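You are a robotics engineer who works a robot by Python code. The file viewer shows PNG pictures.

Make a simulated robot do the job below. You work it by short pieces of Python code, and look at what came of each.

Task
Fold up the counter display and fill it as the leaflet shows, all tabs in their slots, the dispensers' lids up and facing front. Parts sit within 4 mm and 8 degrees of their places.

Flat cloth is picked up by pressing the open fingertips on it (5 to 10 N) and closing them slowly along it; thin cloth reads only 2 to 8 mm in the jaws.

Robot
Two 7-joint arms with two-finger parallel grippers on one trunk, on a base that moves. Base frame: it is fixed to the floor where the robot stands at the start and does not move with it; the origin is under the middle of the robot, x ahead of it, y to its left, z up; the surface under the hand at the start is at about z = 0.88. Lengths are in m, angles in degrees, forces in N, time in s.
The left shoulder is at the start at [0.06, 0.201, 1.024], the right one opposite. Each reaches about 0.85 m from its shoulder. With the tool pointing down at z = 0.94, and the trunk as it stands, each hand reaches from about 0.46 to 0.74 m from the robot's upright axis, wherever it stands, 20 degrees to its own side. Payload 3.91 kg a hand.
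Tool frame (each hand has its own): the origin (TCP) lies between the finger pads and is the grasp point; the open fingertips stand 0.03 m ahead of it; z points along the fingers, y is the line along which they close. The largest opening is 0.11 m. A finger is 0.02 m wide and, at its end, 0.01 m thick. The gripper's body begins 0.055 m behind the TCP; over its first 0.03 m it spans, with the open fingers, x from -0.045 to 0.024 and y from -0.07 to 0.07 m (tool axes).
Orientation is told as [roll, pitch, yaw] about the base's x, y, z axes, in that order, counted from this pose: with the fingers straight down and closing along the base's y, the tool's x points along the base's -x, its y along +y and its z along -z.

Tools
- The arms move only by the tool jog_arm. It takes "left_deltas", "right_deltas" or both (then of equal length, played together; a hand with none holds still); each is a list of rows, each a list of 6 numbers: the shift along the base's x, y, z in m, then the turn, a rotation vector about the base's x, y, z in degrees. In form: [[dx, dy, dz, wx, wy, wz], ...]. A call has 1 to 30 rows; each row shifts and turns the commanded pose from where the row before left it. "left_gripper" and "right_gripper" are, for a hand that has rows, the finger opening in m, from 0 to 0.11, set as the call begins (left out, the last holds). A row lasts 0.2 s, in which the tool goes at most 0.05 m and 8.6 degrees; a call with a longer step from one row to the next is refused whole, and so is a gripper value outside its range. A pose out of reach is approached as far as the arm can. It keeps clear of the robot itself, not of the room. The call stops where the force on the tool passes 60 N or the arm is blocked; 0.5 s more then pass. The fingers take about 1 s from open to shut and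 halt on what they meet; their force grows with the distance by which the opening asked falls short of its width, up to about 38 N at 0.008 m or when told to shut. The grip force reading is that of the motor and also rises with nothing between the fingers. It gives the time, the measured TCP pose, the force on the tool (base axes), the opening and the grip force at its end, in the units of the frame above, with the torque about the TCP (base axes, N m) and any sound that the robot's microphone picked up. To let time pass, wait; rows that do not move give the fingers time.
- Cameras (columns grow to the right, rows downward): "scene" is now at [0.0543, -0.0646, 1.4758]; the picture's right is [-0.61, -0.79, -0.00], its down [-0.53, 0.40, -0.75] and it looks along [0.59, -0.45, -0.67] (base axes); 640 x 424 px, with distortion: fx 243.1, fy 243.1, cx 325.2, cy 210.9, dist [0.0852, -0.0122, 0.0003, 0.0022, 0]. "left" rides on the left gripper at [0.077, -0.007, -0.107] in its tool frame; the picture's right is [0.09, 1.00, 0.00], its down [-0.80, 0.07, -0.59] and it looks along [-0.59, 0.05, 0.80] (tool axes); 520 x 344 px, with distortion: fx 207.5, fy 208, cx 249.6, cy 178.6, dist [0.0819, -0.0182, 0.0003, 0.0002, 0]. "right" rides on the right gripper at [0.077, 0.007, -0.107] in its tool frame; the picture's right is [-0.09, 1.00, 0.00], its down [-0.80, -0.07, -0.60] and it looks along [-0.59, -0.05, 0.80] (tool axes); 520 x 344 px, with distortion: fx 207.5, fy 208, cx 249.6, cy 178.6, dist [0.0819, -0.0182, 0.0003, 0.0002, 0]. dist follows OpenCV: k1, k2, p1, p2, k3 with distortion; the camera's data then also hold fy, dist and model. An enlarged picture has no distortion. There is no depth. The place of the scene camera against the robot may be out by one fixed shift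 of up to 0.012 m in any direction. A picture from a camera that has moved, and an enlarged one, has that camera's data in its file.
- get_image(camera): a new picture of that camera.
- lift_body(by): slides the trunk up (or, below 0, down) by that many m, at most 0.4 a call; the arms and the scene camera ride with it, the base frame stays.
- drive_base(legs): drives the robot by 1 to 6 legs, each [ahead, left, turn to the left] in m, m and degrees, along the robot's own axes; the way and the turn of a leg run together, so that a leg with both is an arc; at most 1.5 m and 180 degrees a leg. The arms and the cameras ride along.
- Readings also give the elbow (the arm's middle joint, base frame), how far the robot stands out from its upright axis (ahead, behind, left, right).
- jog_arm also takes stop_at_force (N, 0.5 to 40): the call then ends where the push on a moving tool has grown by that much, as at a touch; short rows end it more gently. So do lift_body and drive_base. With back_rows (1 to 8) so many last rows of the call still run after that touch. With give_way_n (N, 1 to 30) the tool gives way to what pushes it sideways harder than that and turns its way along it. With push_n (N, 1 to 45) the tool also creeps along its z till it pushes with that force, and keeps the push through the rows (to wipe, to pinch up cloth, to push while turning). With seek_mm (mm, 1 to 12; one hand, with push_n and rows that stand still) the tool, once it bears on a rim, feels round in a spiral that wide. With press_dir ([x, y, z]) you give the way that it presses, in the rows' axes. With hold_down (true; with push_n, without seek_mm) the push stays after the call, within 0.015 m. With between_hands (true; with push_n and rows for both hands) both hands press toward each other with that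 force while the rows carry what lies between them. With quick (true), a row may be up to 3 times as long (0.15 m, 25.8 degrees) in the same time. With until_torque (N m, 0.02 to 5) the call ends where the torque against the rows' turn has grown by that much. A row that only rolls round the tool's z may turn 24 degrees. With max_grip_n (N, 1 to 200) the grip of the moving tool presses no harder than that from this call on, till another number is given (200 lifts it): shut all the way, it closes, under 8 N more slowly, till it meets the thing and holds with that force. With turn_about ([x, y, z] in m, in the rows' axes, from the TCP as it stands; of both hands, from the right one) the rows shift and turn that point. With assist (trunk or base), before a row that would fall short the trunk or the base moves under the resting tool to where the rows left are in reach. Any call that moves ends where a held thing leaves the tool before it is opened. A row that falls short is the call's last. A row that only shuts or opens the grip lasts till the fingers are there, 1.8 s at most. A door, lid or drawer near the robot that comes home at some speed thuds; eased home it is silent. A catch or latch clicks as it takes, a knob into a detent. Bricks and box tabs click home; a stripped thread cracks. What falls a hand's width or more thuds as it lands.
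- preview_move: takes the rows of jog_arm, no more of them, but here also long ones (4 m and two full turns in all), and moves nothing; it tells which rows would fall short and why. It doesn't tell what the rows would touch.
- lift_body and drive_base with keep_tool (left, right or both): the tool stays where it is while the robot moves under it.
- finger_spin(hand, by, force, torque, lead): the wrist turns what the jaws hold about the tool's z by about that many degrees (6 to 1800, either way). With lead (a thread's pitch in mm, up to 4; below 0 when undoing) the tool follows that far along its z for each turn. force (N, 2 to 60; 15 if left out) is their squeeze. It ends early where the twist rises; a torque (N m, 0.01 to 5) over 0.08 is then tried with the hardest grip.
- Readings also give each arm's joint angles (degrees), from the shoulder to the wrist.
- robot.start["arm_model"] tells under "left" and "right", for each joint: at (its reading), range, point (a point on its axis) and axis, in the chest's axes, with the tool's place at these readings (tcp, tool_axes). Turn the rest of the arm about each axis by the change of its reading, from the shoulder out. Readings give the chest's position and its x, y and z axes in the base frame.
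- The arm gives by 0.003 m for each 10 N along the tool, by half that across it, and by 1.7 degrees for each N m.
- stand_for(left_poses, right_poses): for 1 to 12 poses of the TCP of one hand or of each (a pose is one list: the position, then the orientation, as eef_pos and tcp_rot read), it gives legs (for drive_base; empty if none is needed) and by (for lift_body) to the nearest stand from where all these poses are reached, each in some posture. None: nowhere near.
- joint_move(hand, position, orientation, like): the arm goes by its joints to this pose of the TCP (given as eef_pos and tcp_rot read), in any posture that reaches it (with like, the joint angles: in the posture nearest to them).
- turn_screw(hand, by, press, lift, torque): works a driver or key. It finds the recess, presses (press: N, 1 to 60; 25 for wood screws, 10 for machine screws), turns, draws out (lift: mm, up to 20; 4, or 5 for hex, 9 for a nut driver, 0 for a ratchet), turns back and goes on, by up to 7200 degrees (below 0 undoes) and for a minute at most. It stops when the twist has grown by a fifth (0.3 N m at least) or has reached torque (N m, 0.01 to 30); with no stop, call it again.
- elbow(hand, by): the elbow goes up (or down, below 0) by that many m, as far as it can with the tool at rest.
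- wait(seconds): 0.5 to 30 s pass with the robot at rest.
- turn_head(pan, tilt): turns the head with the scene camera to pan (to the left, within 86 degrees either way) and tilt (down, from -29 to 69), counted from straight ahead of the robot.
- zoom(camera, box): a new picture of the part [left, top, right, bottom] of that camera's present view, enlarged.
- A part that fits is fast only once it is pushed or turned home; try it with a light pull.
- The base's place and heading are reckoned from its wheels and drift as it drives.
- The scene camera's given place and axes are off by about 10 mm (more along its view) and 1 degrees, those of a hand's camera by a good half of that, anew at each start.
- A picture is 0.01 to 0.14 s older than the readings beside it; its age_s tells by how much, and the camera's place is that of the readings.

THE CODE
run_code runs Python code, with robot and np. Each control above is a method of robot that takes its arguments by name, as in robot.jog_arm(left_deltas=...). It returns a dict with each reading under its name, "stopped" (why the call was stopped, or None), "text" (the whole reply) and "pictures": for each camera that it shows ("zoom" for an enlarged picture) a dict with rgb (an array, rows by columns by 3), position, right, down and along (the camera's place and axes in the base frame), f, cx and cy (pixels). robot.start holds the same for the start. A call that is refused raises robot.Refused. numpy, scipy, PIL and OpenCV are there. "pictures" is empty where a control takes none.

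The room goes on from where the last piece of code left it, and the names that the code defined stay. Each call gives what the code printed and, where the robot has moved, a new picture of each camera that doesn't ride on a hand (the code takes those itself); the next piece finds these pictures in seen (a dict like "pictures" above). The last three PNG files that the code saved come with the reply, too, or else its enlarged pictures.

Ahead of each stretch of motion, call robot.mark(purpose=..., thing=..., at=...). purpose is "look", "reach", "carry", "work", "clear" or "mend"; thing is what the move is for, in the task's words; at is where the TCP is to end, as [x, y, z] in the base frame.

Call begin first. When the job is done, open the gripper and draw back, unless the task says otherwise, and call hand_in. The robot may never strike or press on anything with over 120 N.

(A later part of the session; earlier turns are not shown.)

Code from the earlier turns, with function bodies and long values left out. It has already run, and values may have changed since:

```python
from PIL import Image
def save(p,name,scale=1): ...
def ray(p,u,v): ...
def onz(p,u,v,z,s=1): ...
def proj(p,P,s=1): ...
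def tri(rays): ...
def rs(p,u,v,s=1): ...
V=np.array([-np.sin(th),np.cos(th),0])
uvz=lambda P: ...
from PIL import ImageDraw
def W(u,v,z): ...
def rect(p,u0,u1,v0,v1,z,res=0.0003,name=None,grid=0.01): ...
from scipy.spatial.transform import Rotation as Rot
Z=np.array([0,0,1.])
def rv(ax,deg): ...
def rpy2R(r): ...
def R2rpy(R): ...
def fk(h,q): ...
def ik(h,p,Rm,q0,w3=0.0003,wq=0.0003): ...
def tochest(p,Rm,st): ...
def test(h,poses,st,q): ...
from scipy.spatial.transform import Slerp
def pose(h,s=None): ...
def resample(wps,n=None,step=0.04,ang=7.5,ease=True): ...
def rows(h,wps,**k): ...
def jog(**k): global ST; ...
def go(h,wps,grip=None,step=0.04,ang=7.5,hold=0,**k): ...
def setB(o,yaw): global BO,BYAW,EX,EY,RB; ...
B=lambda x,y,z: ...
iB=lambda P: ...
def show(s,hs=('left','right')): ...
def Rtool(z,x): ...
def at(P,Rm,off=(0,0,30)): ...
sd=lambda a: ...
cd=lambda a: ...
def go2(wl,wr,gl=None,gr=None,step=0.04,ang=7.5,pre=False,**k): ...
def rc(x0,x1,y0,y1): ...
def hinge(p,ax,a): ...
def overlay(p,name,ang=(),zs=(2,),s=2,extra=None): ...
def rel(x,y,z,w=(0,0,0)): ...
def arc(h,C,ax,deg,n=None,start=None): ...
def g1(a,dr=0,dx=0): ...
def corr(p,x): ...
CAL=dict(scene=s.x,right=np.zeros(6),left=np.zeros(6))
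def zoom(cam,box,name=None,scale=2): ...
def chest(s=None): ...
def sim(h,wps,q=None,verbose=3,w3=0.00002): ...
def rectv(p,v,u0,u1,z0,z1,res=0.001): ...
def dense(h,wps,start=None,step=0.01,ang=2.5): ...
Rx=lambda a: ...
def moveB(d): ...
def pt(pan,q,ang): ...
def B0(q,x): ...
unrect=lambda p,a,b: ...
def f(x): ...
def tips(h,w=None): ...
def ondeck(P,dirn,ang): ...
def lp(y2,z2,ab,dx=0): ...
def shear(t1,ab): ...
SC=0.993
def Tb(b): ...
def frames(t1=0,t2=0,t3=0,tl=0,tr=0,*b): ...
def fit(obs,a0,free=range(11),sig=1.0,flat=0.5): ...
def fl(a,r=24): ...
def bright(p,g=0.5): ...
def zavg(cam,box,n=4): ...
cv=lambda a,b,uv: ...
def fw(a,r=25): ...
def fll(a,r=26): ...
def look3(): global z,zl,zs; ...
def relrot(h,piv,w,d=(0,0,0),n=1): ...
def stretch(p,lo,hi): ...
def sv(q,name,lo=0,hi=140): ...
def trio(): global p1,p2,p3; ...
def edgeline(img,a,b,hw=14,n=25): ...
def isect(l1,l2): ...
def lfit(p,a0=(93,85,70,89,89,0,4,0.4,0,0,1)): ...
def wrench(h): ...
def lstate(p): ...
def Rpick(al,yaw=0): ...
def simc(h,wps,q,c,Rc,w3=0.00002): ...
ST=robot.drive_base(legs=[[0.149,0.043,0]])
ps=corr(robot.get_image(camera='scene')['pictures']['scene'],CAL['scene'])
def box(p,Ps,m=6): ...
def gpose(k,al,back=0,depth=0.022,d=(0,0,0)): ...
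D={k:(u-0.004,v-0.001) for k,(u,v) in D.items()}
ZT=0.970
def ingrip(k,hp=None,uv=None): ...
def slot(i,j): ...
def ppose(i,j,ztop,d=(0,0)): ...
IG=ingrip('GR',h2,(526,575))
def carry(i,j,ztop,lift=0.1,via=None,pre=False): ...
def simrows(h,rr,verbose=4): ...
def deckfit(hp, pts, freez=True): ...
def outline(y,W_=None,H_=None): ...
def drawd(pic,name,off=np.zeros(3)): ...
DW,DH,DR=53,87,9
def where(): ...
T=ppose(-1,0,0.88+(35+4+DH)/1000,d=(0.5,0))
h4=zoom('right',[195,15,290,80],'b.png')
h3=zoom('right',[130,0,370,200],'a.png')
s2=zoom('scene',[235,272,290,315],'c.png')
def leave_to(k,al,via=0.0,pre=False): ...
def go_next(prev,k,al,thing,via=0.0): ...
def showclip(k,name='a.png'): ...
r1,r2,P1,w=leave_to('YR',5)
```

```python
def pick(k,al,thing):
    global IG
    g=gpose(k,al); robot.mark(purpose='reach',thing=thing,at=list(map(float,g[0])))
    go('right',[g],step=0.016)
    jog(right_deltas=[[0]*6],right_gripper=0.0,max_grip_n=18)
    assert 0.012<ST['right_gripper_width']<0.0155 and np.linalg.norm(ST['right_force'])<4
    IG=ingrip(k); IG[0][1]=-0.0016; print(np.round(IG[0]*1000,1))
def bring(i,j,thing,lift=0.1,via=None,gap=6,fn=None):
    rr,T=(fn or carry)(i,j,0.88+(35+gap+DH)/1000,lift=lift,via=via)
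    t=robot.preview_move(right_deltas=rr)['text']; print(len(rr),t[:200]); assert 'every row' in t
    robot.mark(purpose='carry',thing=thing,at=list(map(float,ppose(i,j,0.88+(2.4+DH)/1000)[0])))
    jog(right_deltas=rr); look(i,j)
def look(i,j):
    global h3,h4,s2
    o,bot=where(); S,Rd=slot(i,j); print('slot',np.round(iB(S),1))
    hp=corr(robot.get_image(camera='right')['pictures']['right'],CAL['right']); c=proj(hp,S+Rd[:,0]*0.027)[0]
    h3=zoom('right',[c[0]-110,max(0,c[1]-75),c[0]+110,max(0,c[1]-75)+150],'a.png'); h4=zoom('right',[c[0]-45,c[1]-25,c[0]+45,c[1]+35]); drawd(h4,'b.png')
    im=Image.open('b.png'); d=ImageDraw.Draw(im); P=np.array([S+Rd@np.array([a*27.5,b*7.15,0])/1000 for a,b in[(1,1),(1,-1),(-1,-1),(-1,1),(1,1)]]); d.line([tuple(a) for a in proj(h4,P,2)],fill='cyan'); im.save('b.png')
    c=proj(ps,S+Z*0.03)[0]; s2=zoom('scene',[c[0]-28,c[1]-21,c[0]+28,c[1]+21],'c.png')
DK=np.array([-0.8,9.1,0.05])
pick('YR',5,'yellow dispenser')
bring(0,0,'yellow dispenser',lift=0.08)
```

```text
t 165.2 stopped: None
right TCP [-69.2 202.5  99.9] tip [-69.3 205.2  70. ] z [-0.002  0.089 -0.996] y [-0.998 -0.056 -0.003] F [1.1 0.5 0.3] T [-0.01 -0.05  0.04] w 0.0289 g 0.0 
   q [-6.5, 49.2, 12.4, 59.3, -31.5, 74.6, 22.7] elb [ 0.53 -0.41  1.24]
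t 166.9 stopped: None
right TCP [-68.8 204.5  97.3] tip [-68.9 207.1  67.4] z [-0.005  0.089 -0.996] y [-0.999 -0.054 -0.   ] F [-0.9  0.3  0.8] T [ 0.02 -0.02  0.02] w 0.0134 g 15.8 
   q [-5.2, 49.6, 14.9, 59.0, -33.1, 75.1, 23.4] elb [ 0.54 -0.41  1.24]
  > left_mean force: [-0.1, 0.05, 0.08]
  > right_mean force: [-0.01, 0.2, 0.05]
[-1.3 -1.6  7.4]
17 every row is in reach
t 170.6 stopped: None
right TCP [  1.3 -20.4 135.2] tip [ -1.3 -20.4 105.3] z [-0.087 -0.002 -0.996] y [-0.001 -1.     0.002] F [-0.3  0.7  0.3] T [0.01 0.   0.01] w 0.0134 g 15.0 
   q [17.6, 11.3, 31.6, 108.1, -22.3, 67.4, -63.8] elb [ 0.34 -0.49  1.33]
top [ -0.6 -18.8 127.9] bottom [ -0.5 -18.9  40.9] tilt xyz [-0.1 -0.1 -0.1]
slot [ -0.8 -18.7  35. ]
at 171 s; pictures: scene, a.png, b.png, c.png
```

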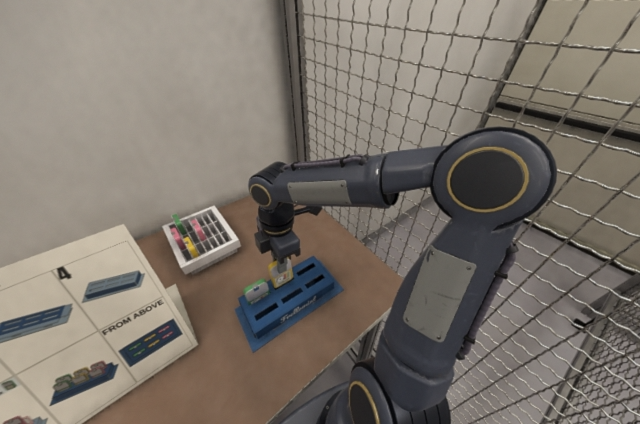

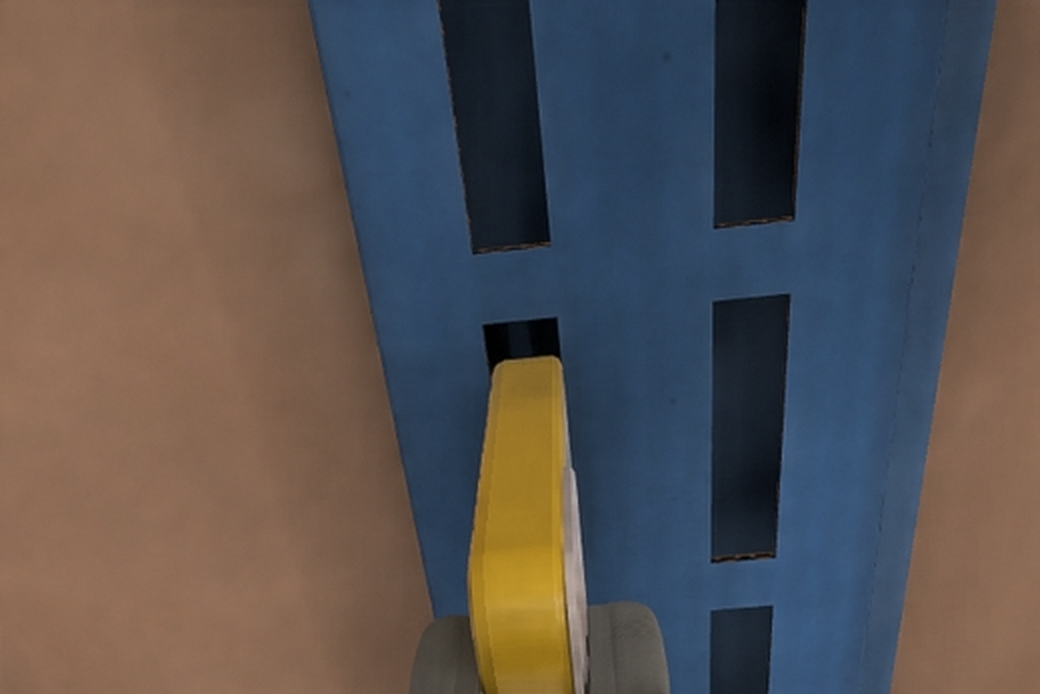

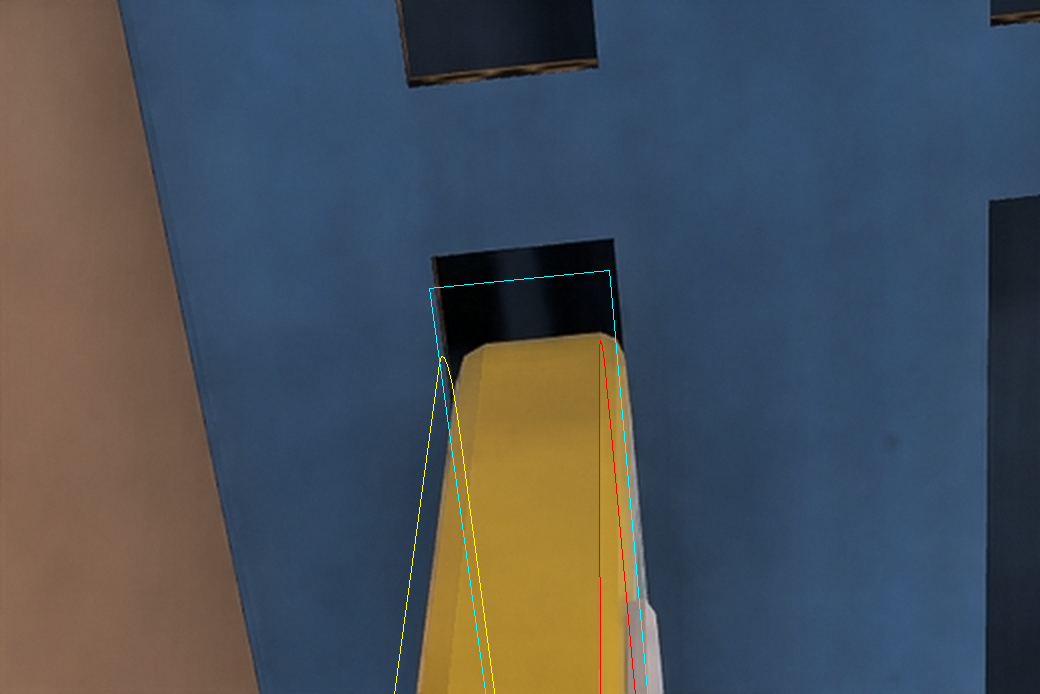

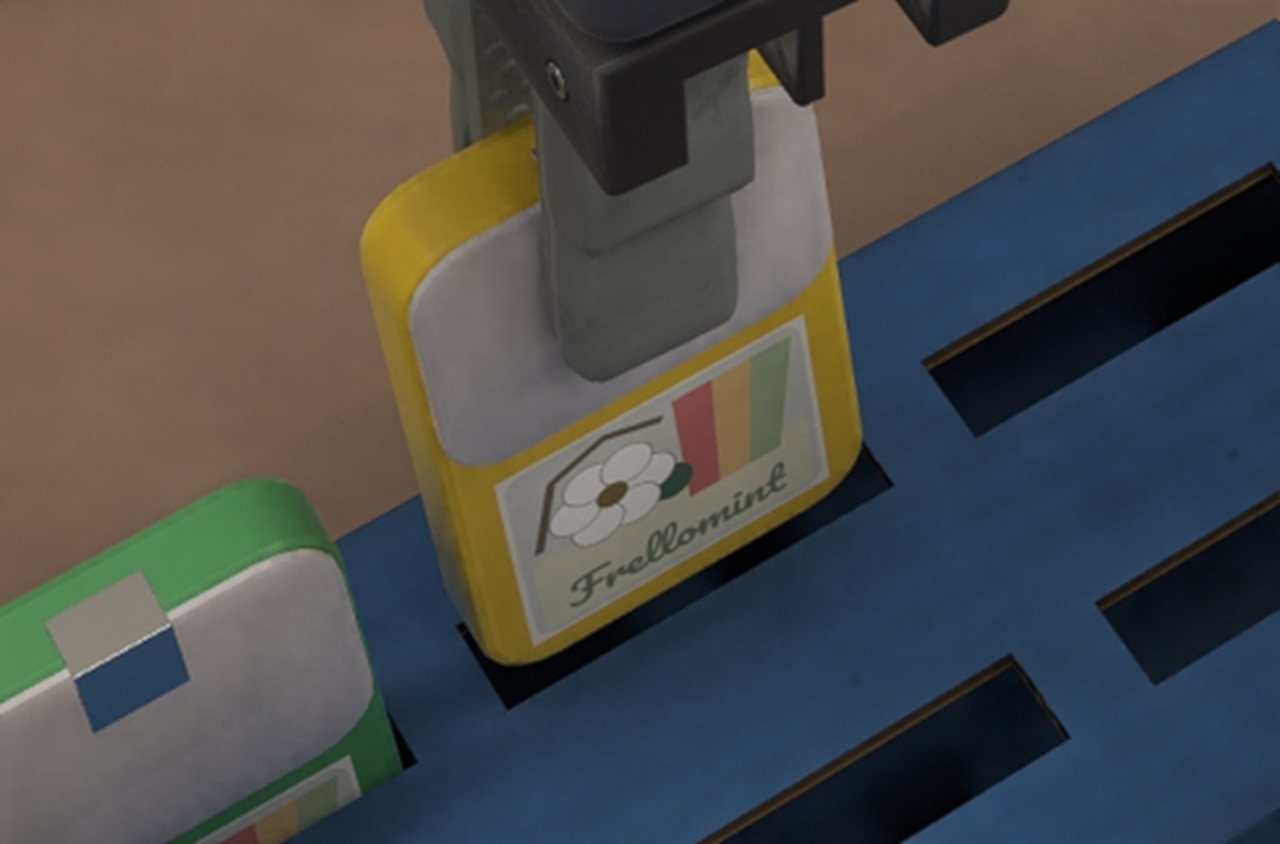

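```python
def insert(dx,dy):
    o,bot=where(); zb=iB(bot)[2]; d1=zb-37.0
    jog(right_deltas=[rel(dx,dy,-d1),rel(0,0,-4)]+[rel(0,0,-5)]*5+[rel(0,0,-3.5),rel(0,0,-2),rel(0,0,-1.5),rel(0,0,-1.5)],stop_at_force=3)
    o,bot=where(); global h3,s2
    h3=zoom('right',[130,20,370,200],'a.png'); c=proj(ps,o-Z*0.04)[0]; s2=zoom('scene',[c[0]-28,c[1]-21,c[0]+28,c[1]+21],'c.png'); return iB(bot)[2]
insert(1.3,0.8)
```

```text
top [ -0.6 -18.8 127.9] bottom [ -0.5 -18.9  40.9] tilt xyz [-0.1 -0.1 -0.1]
t 173.2 stopped: stopped in row 10 (right hand): the force on the tool changed by as much as was asked; the commanded pose now lies on the row's line, as far along as the tool got
right TCP [  2.7 -20.2  97.4] tip [  0.1 -20.2  67.5] z [-0.087 -0.002 -0.996] y [-0.001 -1.     0.002] F [ 0.7  0.5 -0.1] T [0.01 0.04 0.01] w 0.0134 g 15.3 
   q [18.0, 14.5, 29.9, 111.7, -25.3, 61.1, -62.3] elb [ 0.36 -0.5   1.32]
  > stopped in row 10 (right hand): the force on the tool changed by as much as was asked; the commanded pose now lies on the row's line, as far along as the tool got
top [  0.8 -18.6  90.1] bottom [  0.9 -18.7   3.1] tilt xyz [-0.1 -0.1 -0.1]
at 173 s; pictures: scene, a.png, c.png
```

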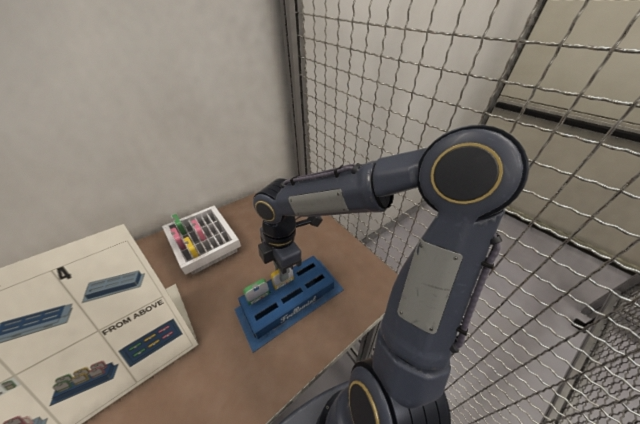

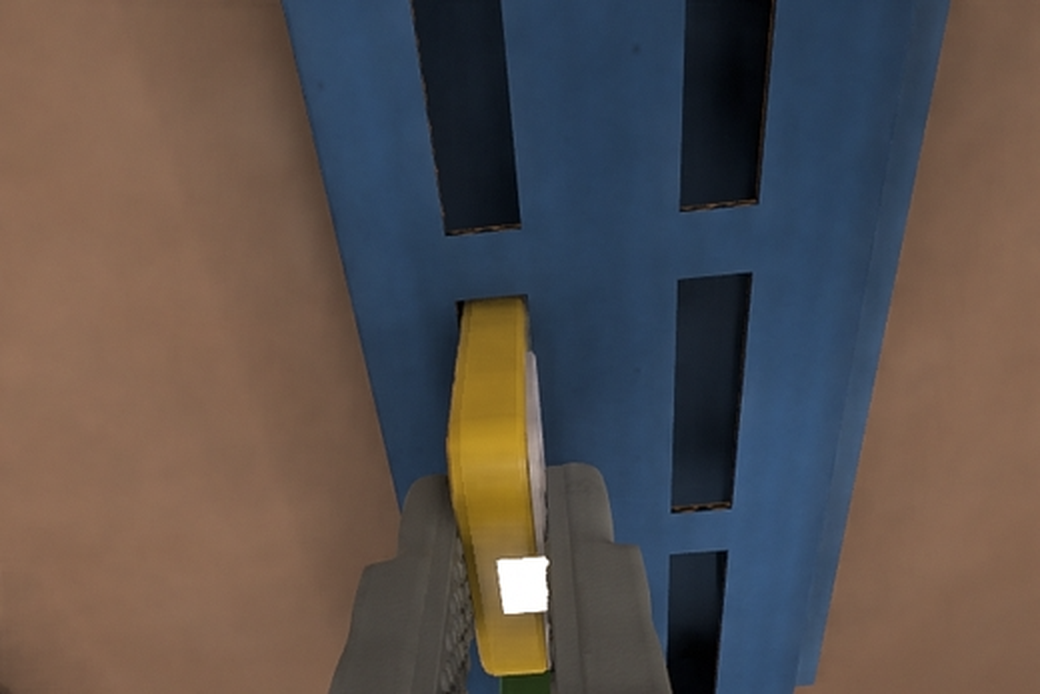

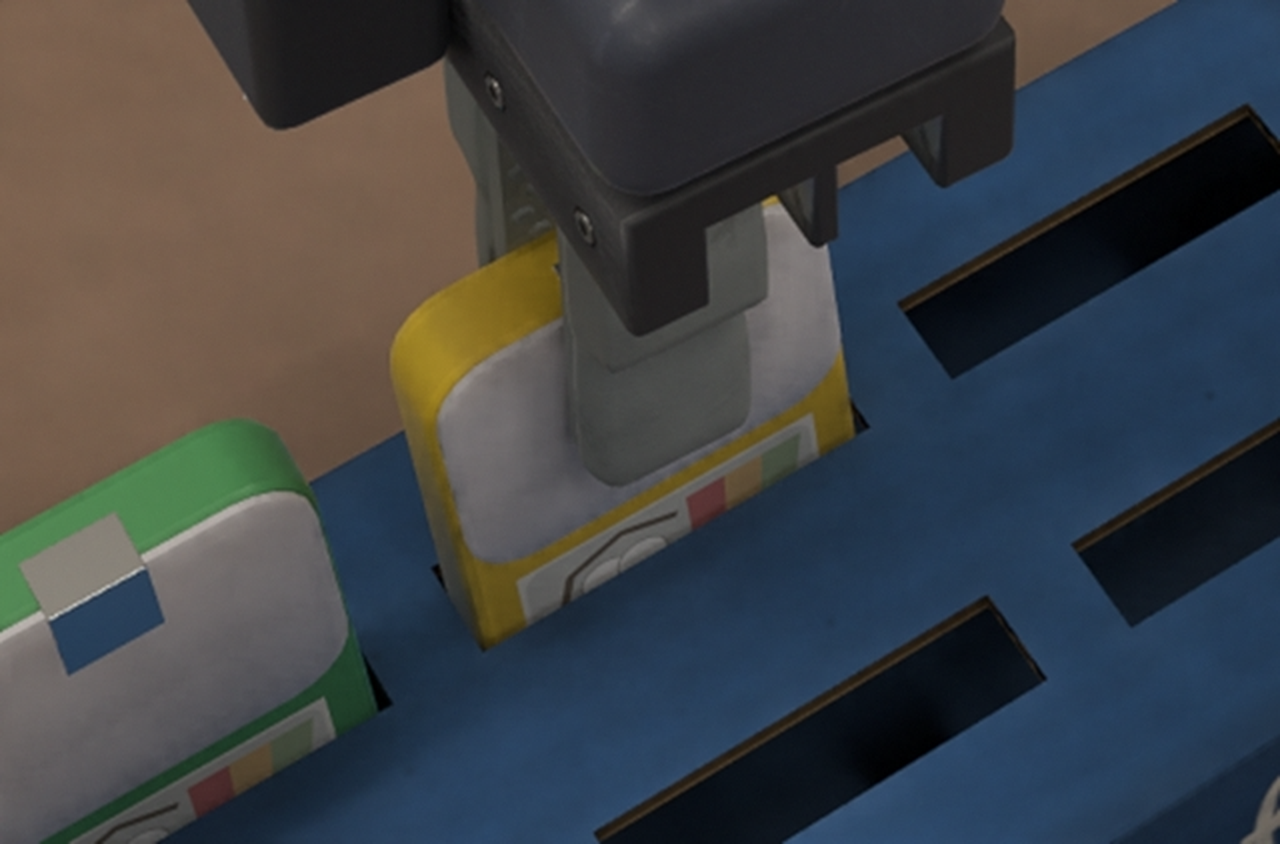

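```python
go_next('yellow dispenser','PM',15,'pink dispenser')
h1=showclip('PM'); s1=zoom('scene',[215,245,350,355],'b.png')
```

```text
every row is in reach
t 177.5 stopped: None
right TCP [-126.9  249.8  131.7] tip [-127.3  257.4  102.7] z [-0.013  0.255 -0.967] y [-0.998 -0.056 -0.002] F [ 0.2 -0.2  0.1] T [-0.01  0.02  0.  ] w 0.0278 g 0.0 
   q [-14.4, 54.8, 9.6, 47.1, -32.9, 72.9, 24.9] elb [ 0.54 -0.36  1.23]
at 178 s; pictures: scene, a.png, b.png
```

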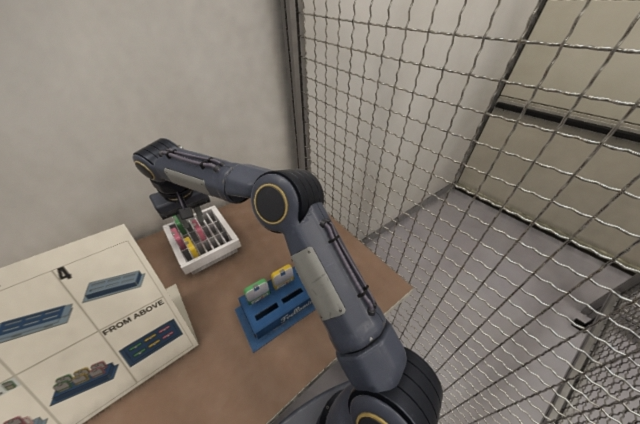

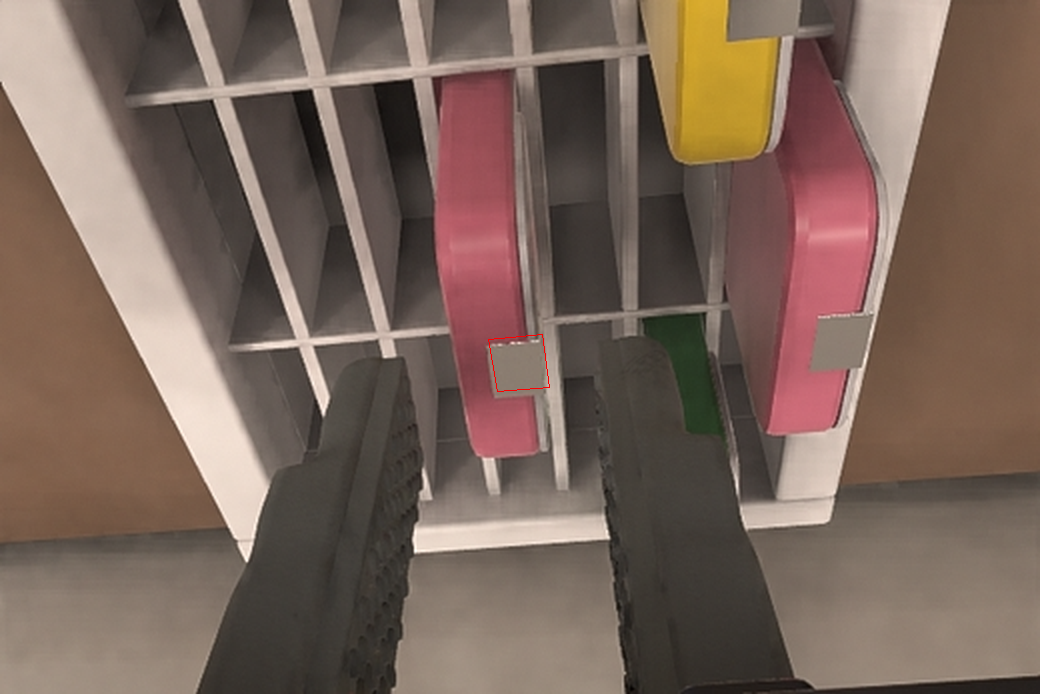

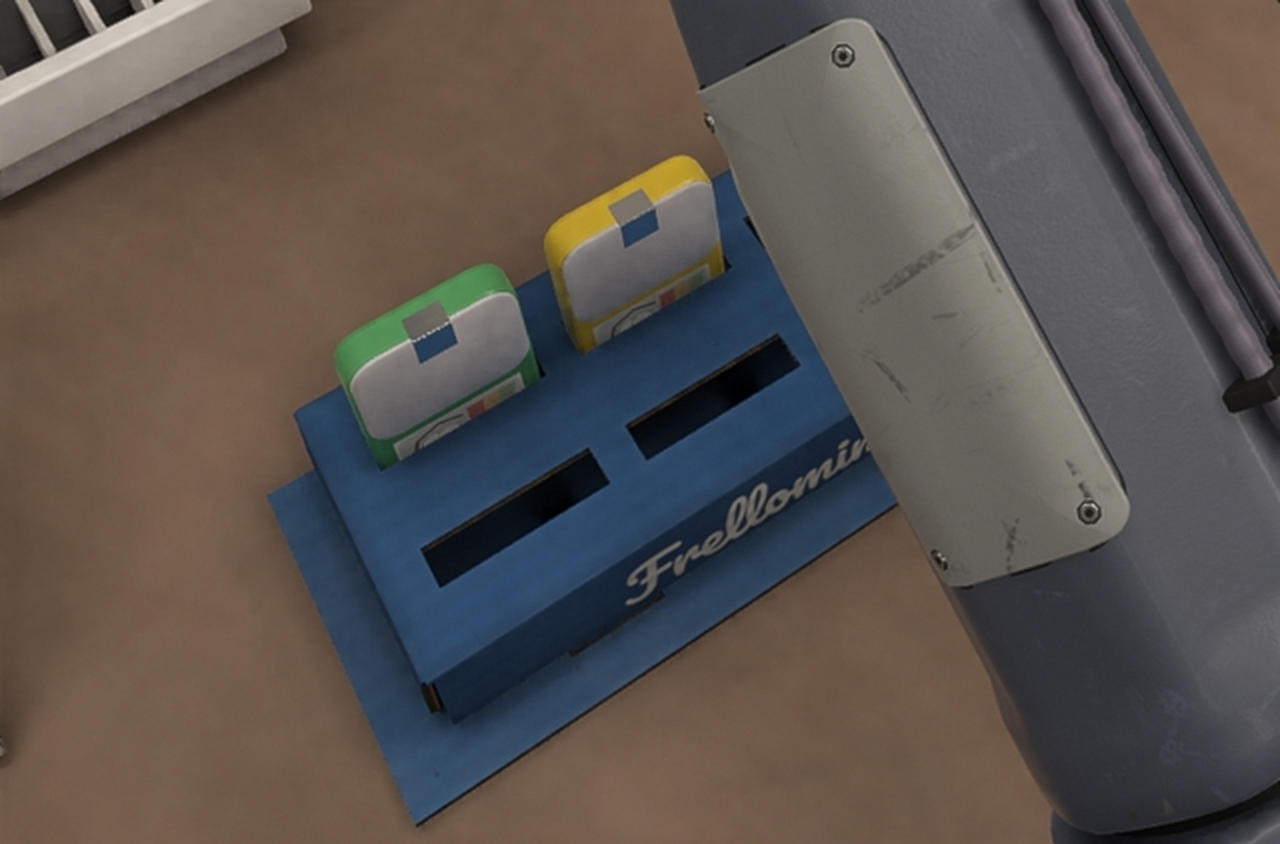

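```python
def carry2(i,j,ztop,lift=0.1,via=None):
    p,Rm=pose('right'); T=ppose(i,j,ztop); sl=Slerp([0,1],Rot.from_matrix([Rm,T[1]])); R_=lambda s: sl([s]).as_matrix()[0]
    zh=p[2]+lift; P1=p+Z*0.055; P2=p+Z*(lift-0.006)+(T[0]-p)*[0.015,0.015,0]
    def mid(s,z,k=0):
        P=P2+(T[0]-P2)*s+V*(via or 0)*k; P[2]=z; return P
    rr=resample([(p,Rm),(p+Z*0.008,Rm)],n=1)+resample([(p+Z*0.008,Rm),(P1,Rm)],n=2)+resample([(P1,Rm),(P2,Rm)],n=1)
    P6=mid(1,T[0][2]+0.022)
    r2=resample([(P2,Rm),(mid(0.12,zh,0.5),R_(0.08)),(mid(0.5,zh+0.003,1),R_(0.55)),(mid(0.94,zh-(0.0 if j else 0.015),0.1),R_(1)),(mid(0.995,zh-(0.014 if j else 0.026)),R_(1)),(P6,R_(1))],step=0.045,ang=8.2,ease=False)
    return rr+r2+resample([(P6,R_(1)),T],n=2),T
D['PM']=(D['PM'][0]+0.001,D['PM'][1]); DK=np.array([0.6,9.0,0.05])
pick('PM',15,'pink dispenser'); IG[0][1]=-0.0009
rr,T=carry2(1,0,0.88+(41+DH)/1000,lift=0.095,via=-0.015); simrows('right',rr)
p,_=pose('right'); print(np.round([iB(p+c) for c in np.cumsum(np.array(rr)[:,:3],0)]).tolist())
bring(1,0,'pink dispenser',lift=0.095,via=-0.015,fn=carry2)
```

```text
t 178.7 stopped: None
right TCP [-130.   258.6   96.6] tip [-130.4  266.2   67.6] z [-0.013  0.255 -0.967] y [-0.998 -0.058 -0.002] F [0.  0.  0.6] T [ 0.01 -0.01 -0.01] w 0.0278 g 0.1 
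   q [-13.3, 57.6, 9.0, 47.8, -33.2, 69.0, 25.1] elb [ 0.56 -0.36  1.22]
t 180.9 stopped: None
right TCP [-130.3  258.5   96.6] tip [-130.7  266.3   67.6] z [-0.011  0.26  -0.965] y [-0.998 -0.055 -0.003] F [0.4 0.1 0. ] T [ 0.02  0.02 -0.02] w 0.014 g 14.8 
   q [-13.4, 57.5, 8.9, 48.1, -33.3, 68.7, 25.3] elb [ 0.55 -0.36  1.22]
  > left_mean force: [0.08, -0.03, -0.04]
  > right_mean force: [0.13, 0.21, -0.1]
[-2.9 -1.6  7.6]
0 [-14.  58.   9.  46. -33.  70.  25.] err 0.000 0.0 elbow [ 0.556 -0.358  1.217]
4 [-12.  46.  12.  51. -31.  77.  16.] err 0.000 0.0 elbow [ 0.516 -0.389  1.263]
8 [  3.  29.  21.  75. -25.  70. -18.] err 0.000 0.0 elbow [ 0.439 -0.466  1.3  ]
12 [ 20.  15.  27.  91. -14.  71. -60.] err 0.000 0.0 elbow [ 0.359 -0.495  1.321]
16 [ 30.   7.  24. 104.  -8.  68. -90.] err 0.000 0.0 elbow [ 0.309 -0.487  1.334]
17 [ 30.   7.  24. 106.  -8.  67. -90.] err 0.000 0.0 elbow [ 0.313 -0.49   1.333]
[[-130.0, 259.0, 105.0], [-130.0, 259.0, 128.0], [-130.0, 259.0, 152.0], [-127.0, 254.0, 186.0], [-98.0, 224.0, 191.0], [-81.0, 203.0, 192.0], [-65.0, 184.0, 193.0], [-49.0, 164.0, 193.0], [-33.0, 144.0, 194.0], [-17.0, 124.0, 194.0], [-2.0, 101.0, 192.0], [13.0, 77.0, 188.0], [28.0, 53.0, 185.0], [43.0, 28.0, 181.0], [58.0, 4.0, 178.0], [73.0, -20.0, 157.0], [73.0, -20.0, 146.0], [73.0, -20.0, 135.0]]
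18 every row is in reach
t 184.9 stopped: None
right TCP [ 74.3 -21.1 135.3] tip [ 66.4 -21.1 106.4] z [-0.264 -0.001 -0.965] y [-0.003 -1.     0.002] F [-0.6  0.4 -0.1] T [0.01 0.01 0.  ] w 0.014 g 15.2 
   q [32.4, 6.9, 26.5, 106.0, -8.4, 66.8, -90.0] elb [ 0.31 -0.49  1.33]
top [ 69.5 -20.2 128.7] bottom [ 69.2 -20.3  41.7] tilt xyz [-0.1  0.2 -0.2]
slot [ 68.1 -18.7  35. ]
at 185 s; pictures: scene, a.png, b.png, c.png
```

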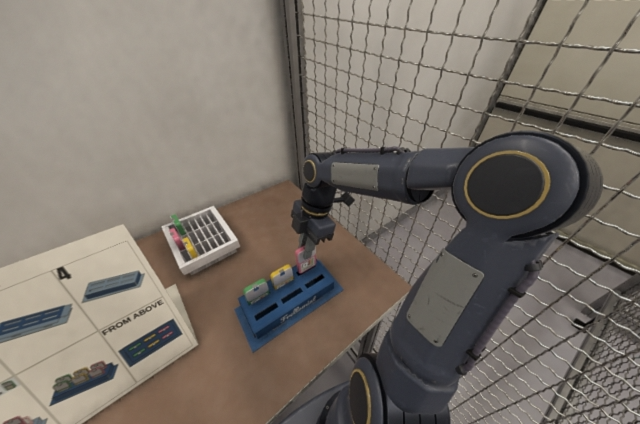

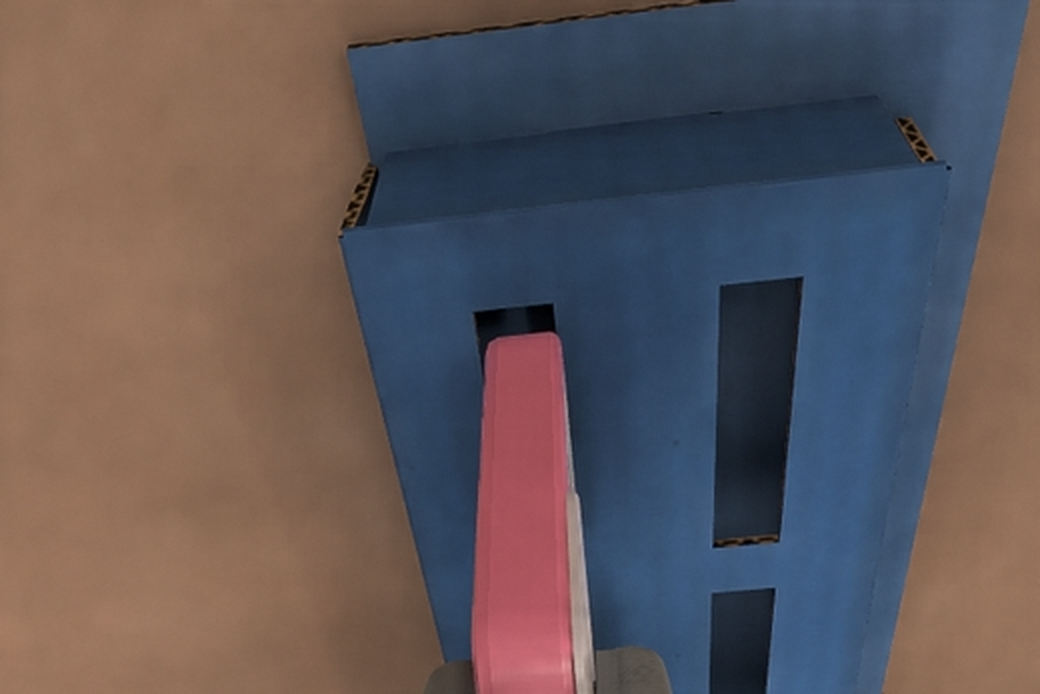

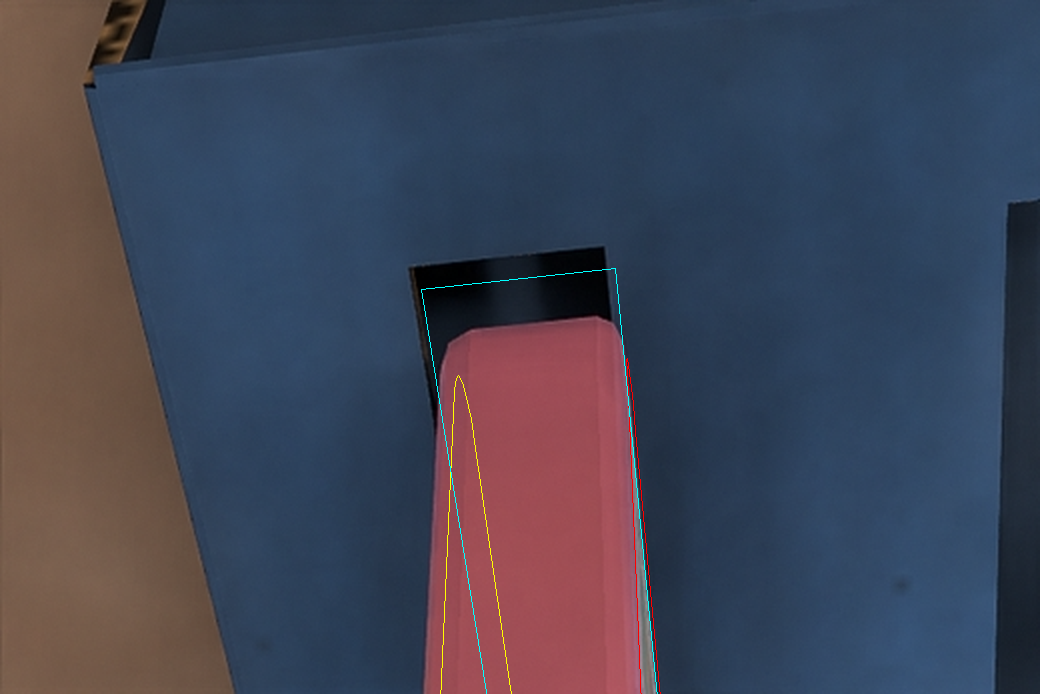

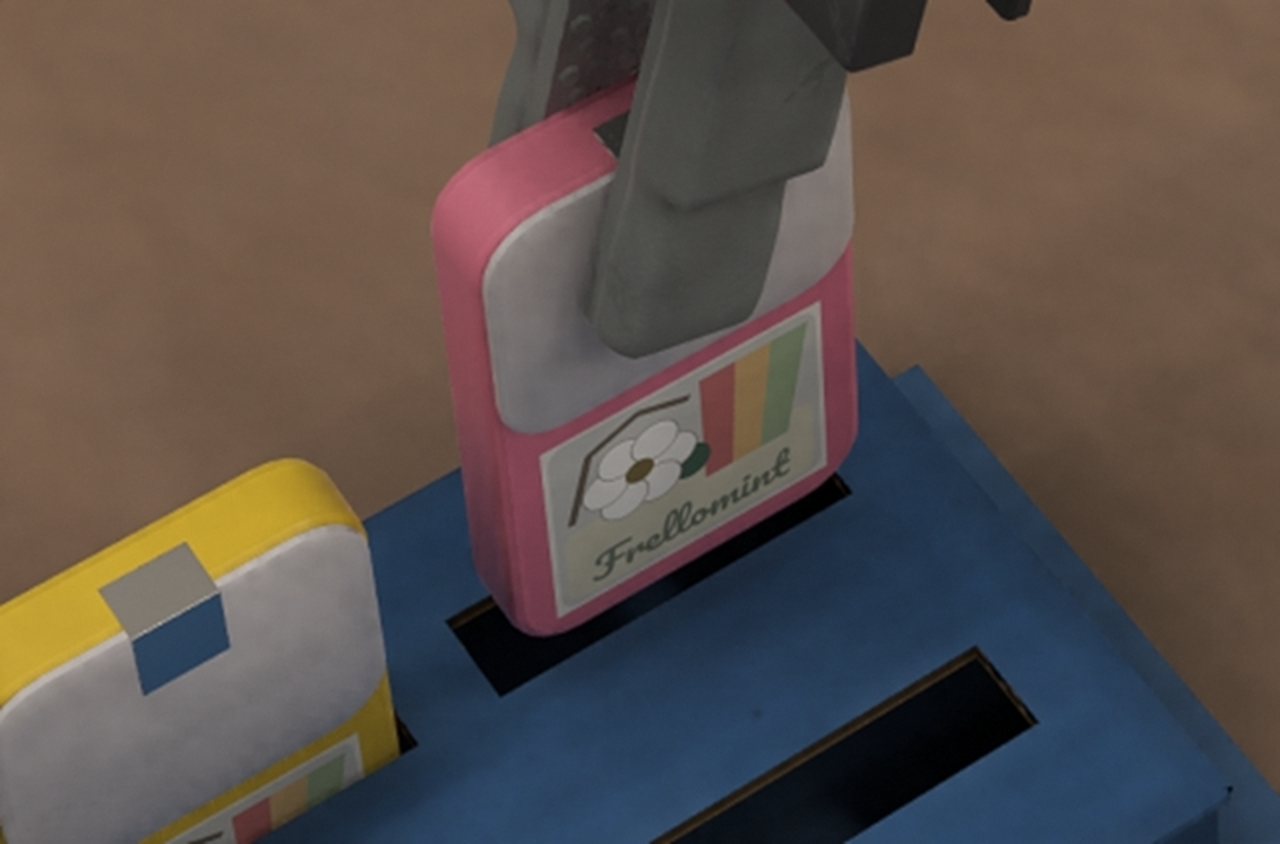

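```python
spts=[((40.3,-20.8),(444,621)),((40.3,-35.2),(501,697)),((95.7,-35.2),(853,491)),((95.7,-64.8),(976,645)),((95.7,-79.2),(1039,722))]
xs=deckfit(s2,spts,False); xh=deckfit(h3,[((95.7,-20.8),(472,312)),((95.7,-35.2),(553,303)),((95.7,-64.8),(720,286)),((95.7,-79.2),(803,277)),((40.3,-64.8),(713,548)),((40.3,-79.2),(779,543)),((27.7,-64.8),(711,593)),((27.7,-79.2),(775,588))])
def slotat(x,i,j):
    Rd=rv(Z,x[2])@RB; return B(x[0],x[1],x[3])+Rd@np.array([68*i,-28-44*j,0])*SC/1000
print(iB(slotat(xs,1,0)),iB(slotat(xh,1,0)))
drawd(s2,'a.png',slotat(xs,1,0)-slotat(xh,1,0)); h5=zoom('right',[170,50,330,200]); drawd(h5,'b.png')
hp=corr(robot.get_image(camera='right')['pictures']['right'],CAL['right']); c=proj(hp,B(111,-42,4))[0]; q=zavg('right',[c[0]-44,max(0,c[1]-25),c[0]+44,max(0,c[1]-25)+58]); sv(q,'c.png',10,120)
```

```text
deck [ 1.11  7.69  0.45 34.61] res 0.65
deck [ 2.09 10.1  -0.08 34.12] res 0.19
[ 68.8546 -19.5807  34.6055] [ 69.5789 -17.7945  34.1234]
at 185 s; pictures: a.png, b.png, c.png
```

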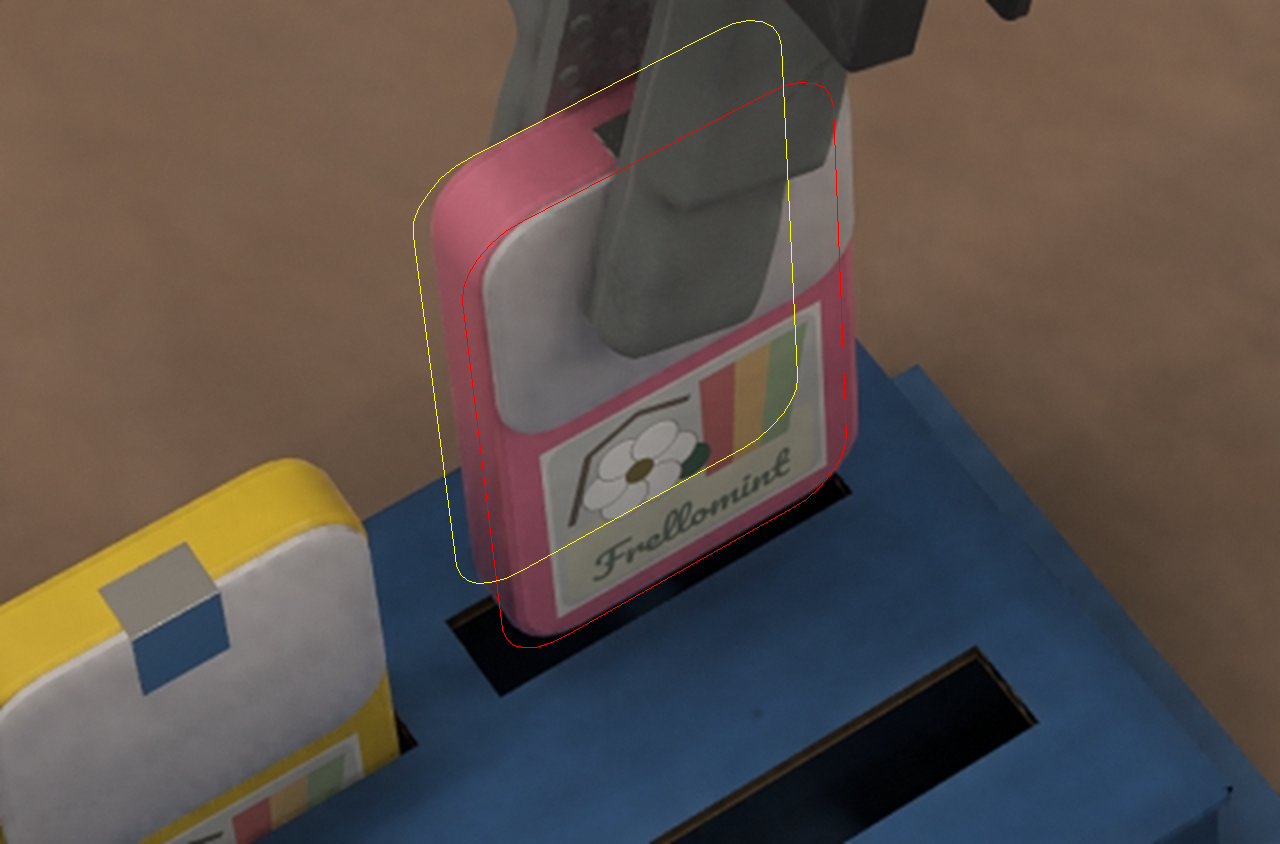

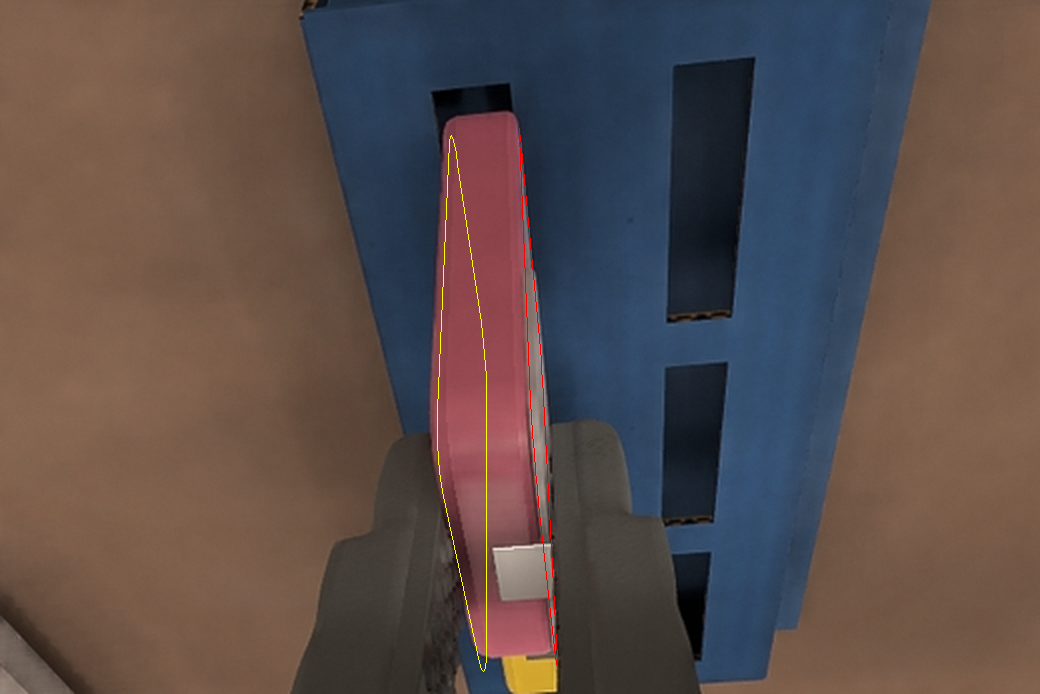

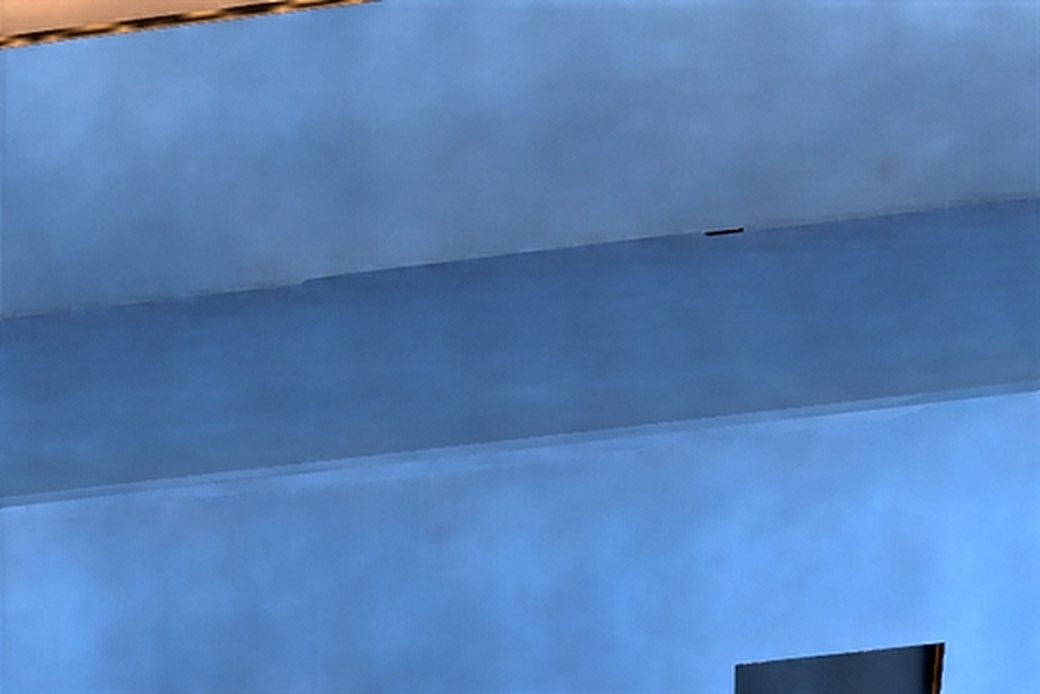

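```python
insert(-2.7,1.4)
```

```text
top [ 69.5 -20.2 128.7] bottom [ 69.2 -20.3  41.7] tilt xyz [-0.1  0.2 -0.2]
t 187.6 stopped: stopped in row 11 (right hand): the force on the tool changed by as much as was asked; the commanded pose now lies on the row's line, as far along as the tool got
right TCP [ 71.8 -19.2  97.2] tip [ 63.9 -19.3  68.2] z [-0.262 -0.001 -0.965] y [-0.003 -1.     0.002] F [-0.5  0.1 -0.1] T [ 0.03  0.   -0.02] w 0.014 g 14.8 
   q [32.4, 10.6, 25.4, 109.6, -10.6, 59.9, -89.2] elb [ 0.33 -0.5   1.33]
  > stopped in row 11 (right hand): the force on the tool changed by as much as was asked; the commanded pose now lies on the row's line, as far along as the tool got
top [ 67.  -18.3  90.6] bottom [ 66.9 -18.5   3.6] tilt xyz [-0.1  0.1 -0.2]
at 188 s; pictures: scene, a.png, c.png
```

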